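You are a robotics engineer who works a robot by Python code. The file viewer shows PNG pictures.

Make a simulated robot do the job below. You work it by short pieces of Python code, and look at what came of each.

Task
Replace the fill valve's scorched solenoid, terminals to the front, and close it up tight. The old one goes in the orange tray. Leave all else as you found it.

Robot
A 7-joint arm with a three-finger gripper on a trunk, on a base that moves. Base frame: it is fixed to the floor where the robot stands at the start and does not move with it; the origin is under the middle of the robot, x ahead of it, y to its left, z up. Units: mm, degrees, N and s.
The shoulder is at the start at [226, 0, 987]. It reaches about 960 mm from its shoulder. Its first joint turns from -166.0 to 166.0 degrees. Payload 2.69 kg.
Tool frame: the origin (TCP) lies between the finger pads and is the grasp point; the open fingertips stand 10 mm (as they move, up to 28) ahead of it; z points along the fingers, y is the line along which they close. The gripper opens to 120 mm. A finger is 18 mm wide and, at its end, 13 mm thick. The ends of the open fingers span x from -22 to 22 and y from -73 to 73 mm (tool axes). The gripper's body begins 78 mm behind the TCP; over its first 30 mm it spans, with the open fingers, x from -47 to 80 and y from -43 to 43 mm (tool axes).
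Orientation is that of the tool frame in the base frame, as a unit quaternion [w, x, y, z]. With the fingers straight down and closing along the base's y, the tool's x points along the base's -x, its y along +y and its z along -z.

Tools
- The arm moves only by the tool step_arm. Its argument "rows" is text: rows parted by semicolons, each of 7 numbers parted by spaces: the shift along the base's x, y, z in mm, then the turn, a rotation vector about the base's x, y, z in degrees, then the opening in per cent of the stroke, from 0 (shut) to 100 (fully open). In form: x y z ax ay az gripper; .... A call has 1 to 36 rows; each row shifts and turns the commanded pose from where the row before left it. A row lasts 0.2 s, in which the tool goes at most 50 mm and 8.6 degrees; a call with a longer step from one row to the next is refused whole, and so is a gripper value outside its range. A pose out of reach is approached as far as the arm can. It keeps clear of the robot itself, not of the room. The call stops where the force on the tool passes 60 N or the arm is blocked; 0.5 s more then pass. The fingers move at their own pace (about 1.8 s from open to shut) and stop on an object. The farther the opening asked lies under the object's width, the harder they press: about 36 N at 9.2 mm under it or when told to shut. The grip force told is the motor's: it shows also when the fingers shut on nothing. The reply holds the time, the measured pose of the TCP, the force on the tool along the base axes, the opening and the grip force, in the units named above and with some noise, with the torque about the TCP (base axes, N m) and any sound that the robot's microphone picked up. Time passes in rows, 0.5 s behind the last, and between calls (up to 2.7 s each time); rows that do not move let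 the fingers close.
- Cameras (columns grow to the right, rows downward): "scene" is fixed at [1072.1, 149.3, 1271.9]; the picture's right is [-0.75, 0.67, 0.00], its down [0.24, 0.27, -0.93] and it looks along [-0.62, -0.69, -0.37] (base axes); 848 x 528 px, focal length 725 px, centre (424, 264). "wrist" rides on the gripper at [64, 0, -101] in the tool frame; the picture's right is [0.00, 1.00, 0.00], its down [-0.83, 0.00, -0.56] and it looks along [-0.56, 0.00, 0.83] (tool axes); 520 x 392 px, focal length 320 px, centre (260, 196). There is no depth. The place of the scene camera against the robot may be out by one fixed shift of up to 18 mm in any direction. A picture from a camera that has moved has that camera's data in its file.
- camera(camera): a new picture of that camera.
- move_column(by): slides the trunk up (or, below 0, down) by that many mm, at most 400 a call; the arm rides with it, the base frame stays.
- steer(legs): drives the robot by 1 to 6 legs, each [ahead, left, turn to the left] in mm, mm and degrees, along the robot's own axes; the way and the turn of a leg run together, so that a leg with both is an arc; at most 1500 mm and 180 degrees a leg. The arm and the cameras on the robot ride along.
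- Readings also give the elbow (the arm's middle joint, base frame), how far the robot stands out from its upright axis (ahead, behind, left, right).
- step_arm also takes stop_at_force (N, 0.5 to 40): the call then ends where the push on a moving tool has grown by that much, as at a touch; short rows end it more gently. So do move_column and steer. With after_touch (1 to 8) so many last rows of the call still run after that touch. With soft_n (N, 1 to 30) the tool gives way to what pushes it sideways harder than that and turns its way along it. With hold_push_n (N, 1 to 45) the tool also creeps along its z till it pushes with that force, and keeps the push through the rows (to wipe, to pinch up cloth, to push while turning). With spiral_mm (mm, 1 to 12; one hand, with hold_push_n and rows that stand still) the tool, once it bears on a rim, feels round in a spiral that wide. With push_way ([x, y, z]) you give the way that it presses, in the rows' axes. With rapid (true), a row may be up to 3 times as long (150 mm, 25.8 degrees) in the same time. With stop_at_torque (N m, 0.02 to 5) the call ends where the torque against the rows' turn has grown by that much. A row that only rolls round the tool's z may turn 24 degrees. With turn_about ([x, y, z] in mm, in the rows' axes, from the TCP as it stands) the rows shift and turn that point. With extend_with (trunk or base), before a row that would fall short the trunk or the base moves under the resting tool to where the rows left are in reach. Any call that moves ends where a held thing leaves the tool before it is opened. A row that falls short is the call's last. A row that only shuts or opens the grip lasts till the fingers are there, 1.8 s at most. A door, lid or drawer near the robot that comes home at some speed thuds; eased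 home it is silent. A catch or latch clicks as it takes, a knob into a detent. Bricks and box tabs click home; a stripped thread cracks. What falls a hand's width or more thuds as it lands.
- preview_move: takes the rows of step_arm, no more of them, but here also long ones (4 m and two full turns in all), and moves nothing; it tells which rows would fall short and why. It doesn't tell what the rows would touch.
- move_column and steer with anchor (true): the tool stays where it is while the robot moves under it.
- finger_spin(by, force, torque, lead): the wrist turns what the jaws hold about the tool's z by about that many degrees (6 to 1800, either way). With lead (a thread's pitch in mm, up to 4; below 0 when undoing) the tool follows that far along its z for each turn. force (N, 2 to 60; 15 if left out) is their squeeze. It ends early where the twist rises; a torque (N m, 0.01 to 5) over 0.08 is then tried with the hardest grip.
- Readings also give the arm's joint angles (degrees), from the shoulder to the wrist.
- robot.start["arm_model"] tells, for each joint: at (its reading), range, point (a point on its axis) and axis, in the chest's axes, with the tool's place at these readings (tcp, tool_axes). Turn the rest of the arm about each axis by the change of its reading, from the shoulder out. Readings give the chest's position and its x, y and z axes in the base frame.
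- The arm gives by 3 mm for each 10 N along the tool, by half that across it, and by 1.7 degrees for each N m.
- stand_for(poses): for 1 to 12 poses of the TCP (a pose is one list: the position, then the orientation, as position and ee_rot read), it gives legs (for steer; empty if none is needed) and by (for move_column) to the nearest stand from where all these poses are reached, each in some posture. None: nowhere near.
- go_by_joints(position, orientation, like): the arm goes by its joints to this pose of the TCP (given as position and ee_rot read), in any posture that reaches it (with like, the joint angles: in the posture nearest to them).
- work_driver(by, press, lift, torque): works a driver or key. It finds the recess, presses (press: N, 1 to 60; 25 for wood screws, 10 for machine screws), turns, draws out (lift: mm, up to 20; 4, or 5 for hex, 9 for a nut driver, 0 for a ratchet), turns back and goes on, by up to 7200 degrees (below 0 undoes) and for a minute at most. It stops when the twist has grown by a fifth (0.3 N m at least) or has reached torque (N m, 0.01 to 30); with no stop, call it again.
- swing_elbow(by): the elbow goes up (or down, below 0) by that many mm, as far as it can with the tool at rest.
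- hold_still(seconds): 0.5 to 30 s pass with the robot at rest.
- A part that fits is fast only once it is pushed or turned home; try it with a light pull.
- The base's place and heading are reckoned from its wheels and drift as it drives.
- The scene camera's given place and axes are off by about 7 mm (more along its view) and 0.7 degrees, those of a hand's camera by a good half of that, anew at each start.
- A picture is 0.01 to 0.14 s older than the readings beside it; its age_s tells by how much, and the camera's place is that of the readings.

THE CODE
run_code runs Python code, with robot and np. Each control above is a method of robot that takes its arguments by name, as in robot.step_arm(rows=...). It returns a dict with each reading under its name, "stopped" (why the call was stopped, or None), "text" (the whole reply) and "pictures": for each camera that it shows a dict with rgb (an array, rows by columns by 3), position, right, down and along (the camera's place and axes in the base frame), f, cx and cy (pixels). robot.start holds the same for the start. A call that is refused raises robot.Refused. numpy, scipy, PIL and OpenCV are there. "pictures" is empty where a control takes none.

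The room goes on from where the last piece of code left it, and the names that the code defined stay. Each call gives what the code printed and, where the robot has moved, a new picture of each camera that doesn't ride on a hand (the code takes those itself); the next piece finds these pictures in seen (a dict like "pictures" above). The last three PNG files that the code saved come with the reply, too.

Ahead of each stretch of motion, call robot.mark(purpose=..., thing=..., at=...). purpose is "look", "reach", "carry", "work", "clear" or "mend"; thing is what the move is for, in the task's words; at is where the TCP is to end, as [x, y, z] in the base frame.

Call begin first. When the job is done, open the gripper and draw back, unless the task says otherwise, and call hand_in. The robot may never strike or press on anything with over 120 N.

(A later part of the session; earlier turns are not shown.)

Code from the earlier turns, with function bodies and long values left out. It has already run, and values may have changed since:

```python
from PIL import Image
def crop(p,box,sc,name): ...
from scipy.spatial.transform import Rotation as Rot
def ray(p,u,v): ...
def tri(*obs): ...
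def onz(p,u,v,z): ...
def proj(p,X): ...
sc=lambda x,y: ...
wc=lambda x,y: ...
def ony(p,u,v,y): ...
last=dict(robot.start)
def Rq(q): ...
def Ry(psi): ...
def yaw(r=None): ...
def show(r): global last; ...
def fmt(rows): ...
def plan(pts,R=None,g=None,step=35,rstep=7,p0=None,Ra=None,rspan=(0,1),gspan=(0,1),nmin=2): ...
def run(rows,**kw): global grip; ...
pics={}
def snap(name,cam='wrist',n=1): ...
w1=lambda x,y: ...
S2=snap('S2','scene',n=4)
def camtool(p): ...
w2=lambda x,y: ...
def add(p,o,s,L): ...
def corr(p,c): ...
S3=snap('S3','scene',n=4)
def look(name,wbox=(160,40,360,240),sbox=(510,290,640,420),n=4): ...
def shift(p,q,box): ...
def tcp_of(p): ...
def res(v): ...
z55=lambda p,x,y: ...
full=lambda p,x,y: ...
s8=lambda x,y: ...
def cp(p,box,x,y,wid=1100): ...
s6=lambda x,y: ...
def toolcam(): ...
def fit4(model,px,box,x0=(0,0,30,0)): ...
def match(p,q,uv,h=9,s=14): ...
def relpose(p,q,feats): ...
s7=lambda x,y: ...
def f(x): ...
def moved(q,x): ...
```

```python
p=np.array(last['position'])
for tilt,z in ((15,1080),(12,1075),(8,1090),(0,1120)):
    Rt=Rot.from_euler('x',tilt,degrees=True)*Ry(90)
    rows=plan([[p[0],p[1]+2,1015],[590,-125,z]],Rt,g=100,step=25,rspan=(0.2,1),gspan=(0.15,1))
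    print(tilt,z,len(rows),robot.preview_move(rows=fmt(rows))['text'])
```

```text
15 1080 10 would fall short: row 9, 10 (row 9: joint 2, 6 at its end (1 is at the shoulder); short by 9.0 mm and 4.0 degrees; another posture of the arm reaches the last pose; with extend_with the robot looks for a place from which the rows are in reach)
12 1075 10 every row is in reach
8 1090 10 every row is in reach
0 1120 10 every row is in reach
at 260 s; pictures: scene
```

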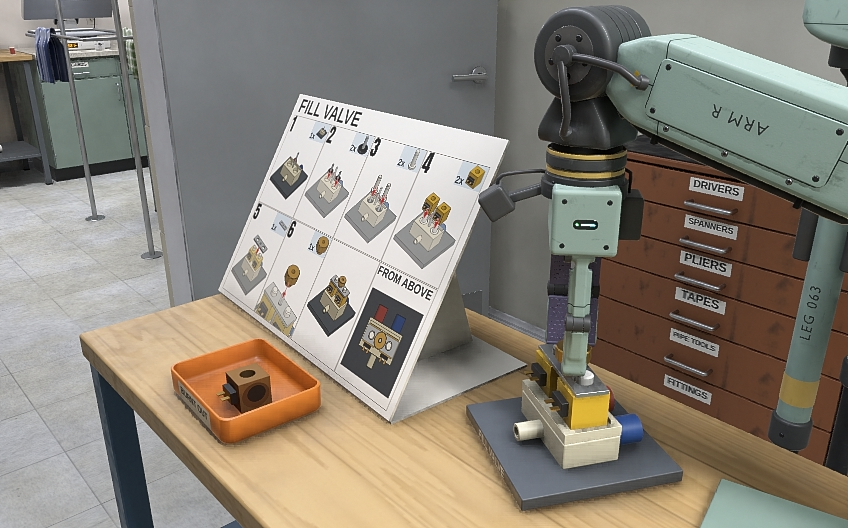

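```python
Rt=Rot.from_euler('x',11,degrees=True)*Ry(88)
robot.mark(purpose='clear',thing="fill valve",at=[590,-125,1075])
run(plan([[p[0],p[1]+2,1015],[590,-125,1075]],Rt,g=100,step=25,rspan=(0.2,1),gspan=(0.15,1)));print(last['elbow'])
W39=look('W39',wbox=(0,0,520,392),sbox=(490,300,660,470))
F=pics['W39s']
im=Image.new('RGB',(1280,800))
for i,q in enumerate((S2,F)): im.paste(Image.fromarray(q['rgb']).crop((535,330,615,430)).resize((640,800),Image.LANCZOS),(640*i,0))
im.save('a.png')
for bxx in [(565,341,583,351),(672,462,692,486),(498,130,518,152),(215,425,240,450)]: print(shift(S2,F,bxx))
```

```text
t 263.1 pos [588.8, -123.6, 1073.5] yaw [87.81 -0.05 11.04] F [-0.5, 0.6, 0.2] T [-0.02, 0.02, 0.03] w 119.6 gf 0.0 stop None
    joint angles: [-42.6, 121.9, 63.0, 103.6, 54.9, 115.2, 19.6] | joints allow a turn about the tool's z of: [150.0, -190.0] | stops so far: 1
[464.9, 153.8, 1194.9]
tcp [ 588.88 -125.46 1073.65] [87.69 -0.12 11.13]
[ 0.02 -0.06]
[0.05 0.06]
[0.06 0.01]
[0.02 0.01]
at 263 s; pictures: scene, c.png, b.png, a.png
```

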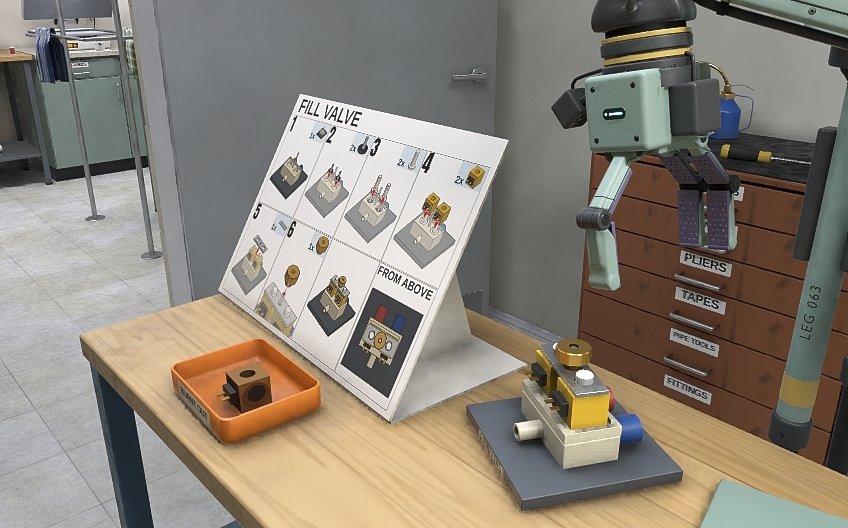

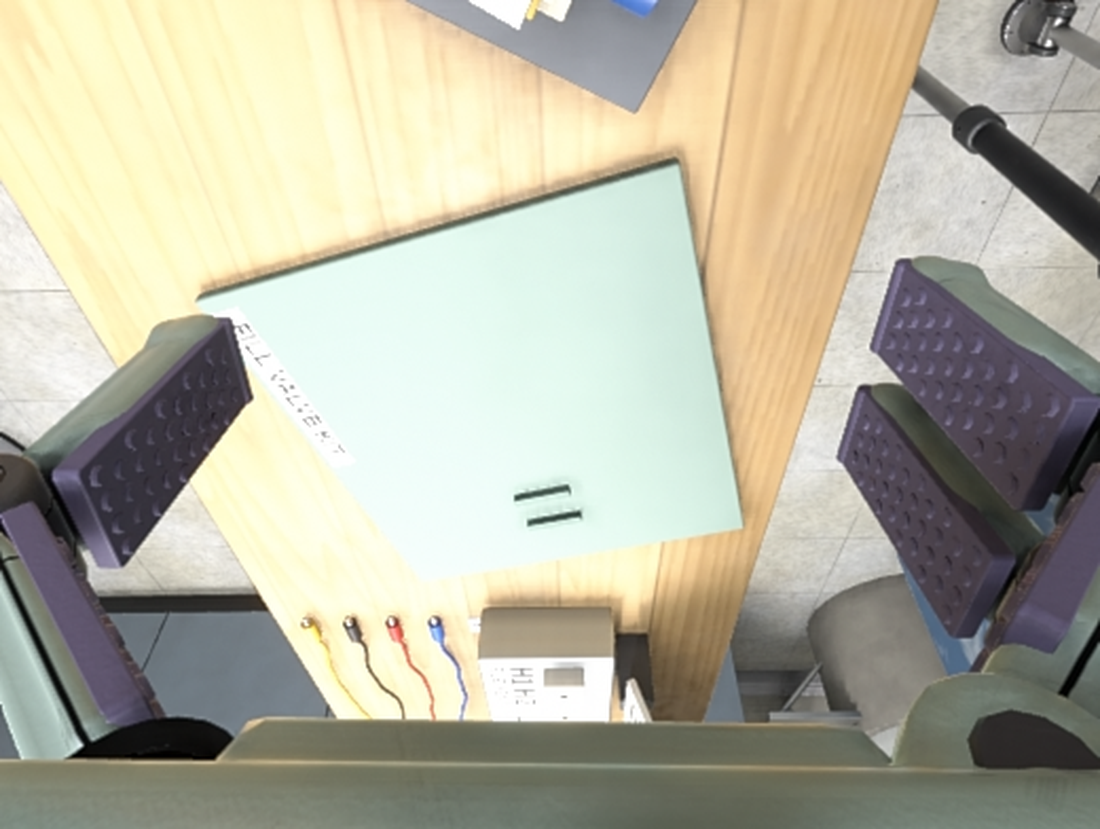

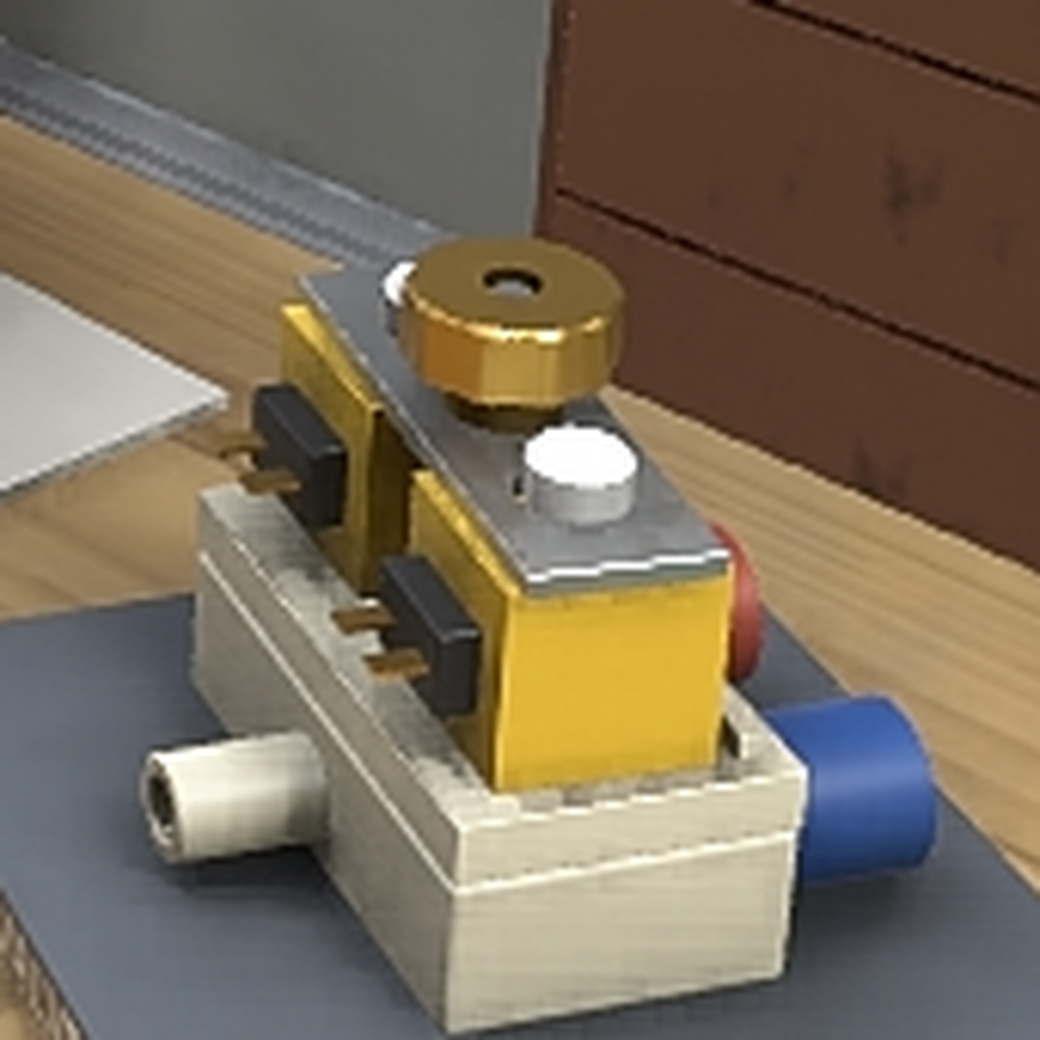

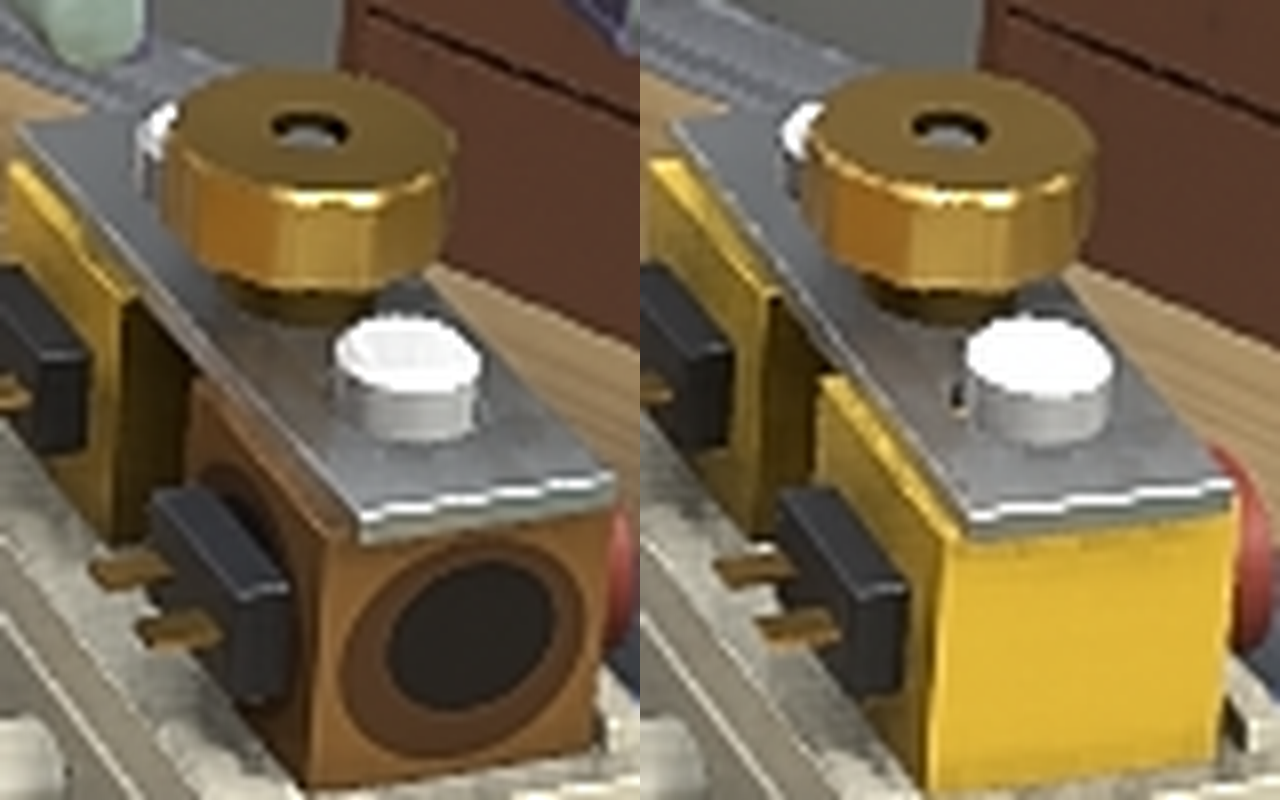

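```python
crop(pics['W39'],(215,275,335,345),10,'a.png')
print([onz(*full(W39,*a),864) for a in [(483,607),(611,608),(616,635),(649,635),(653,700)]])
```

```text
[array([661.3, 325.6, 864. ]), array([549.5, 331.5, 864. ]), array([543.3, 381.4, 864. ]), array([512.7, 382.6, 864. ]), array([497.7, 531.2, 864. ])]
at 263 s; pictures: a.png
```

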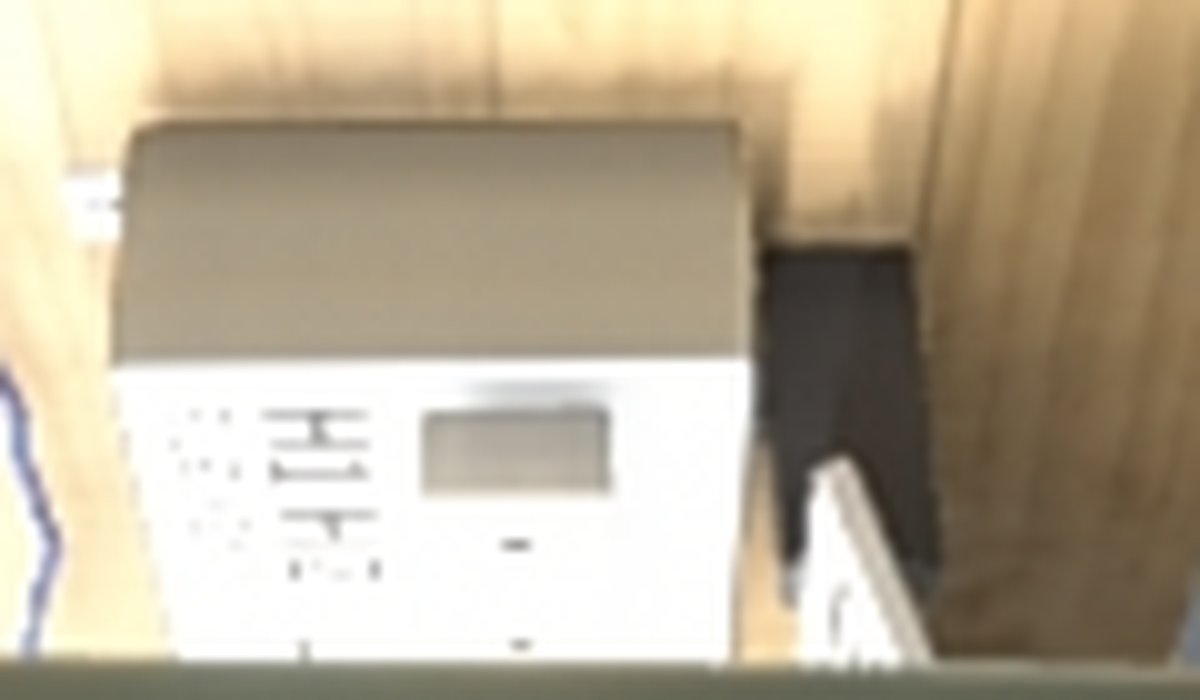

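Request:
hand_in()

```text
Handed in.
```

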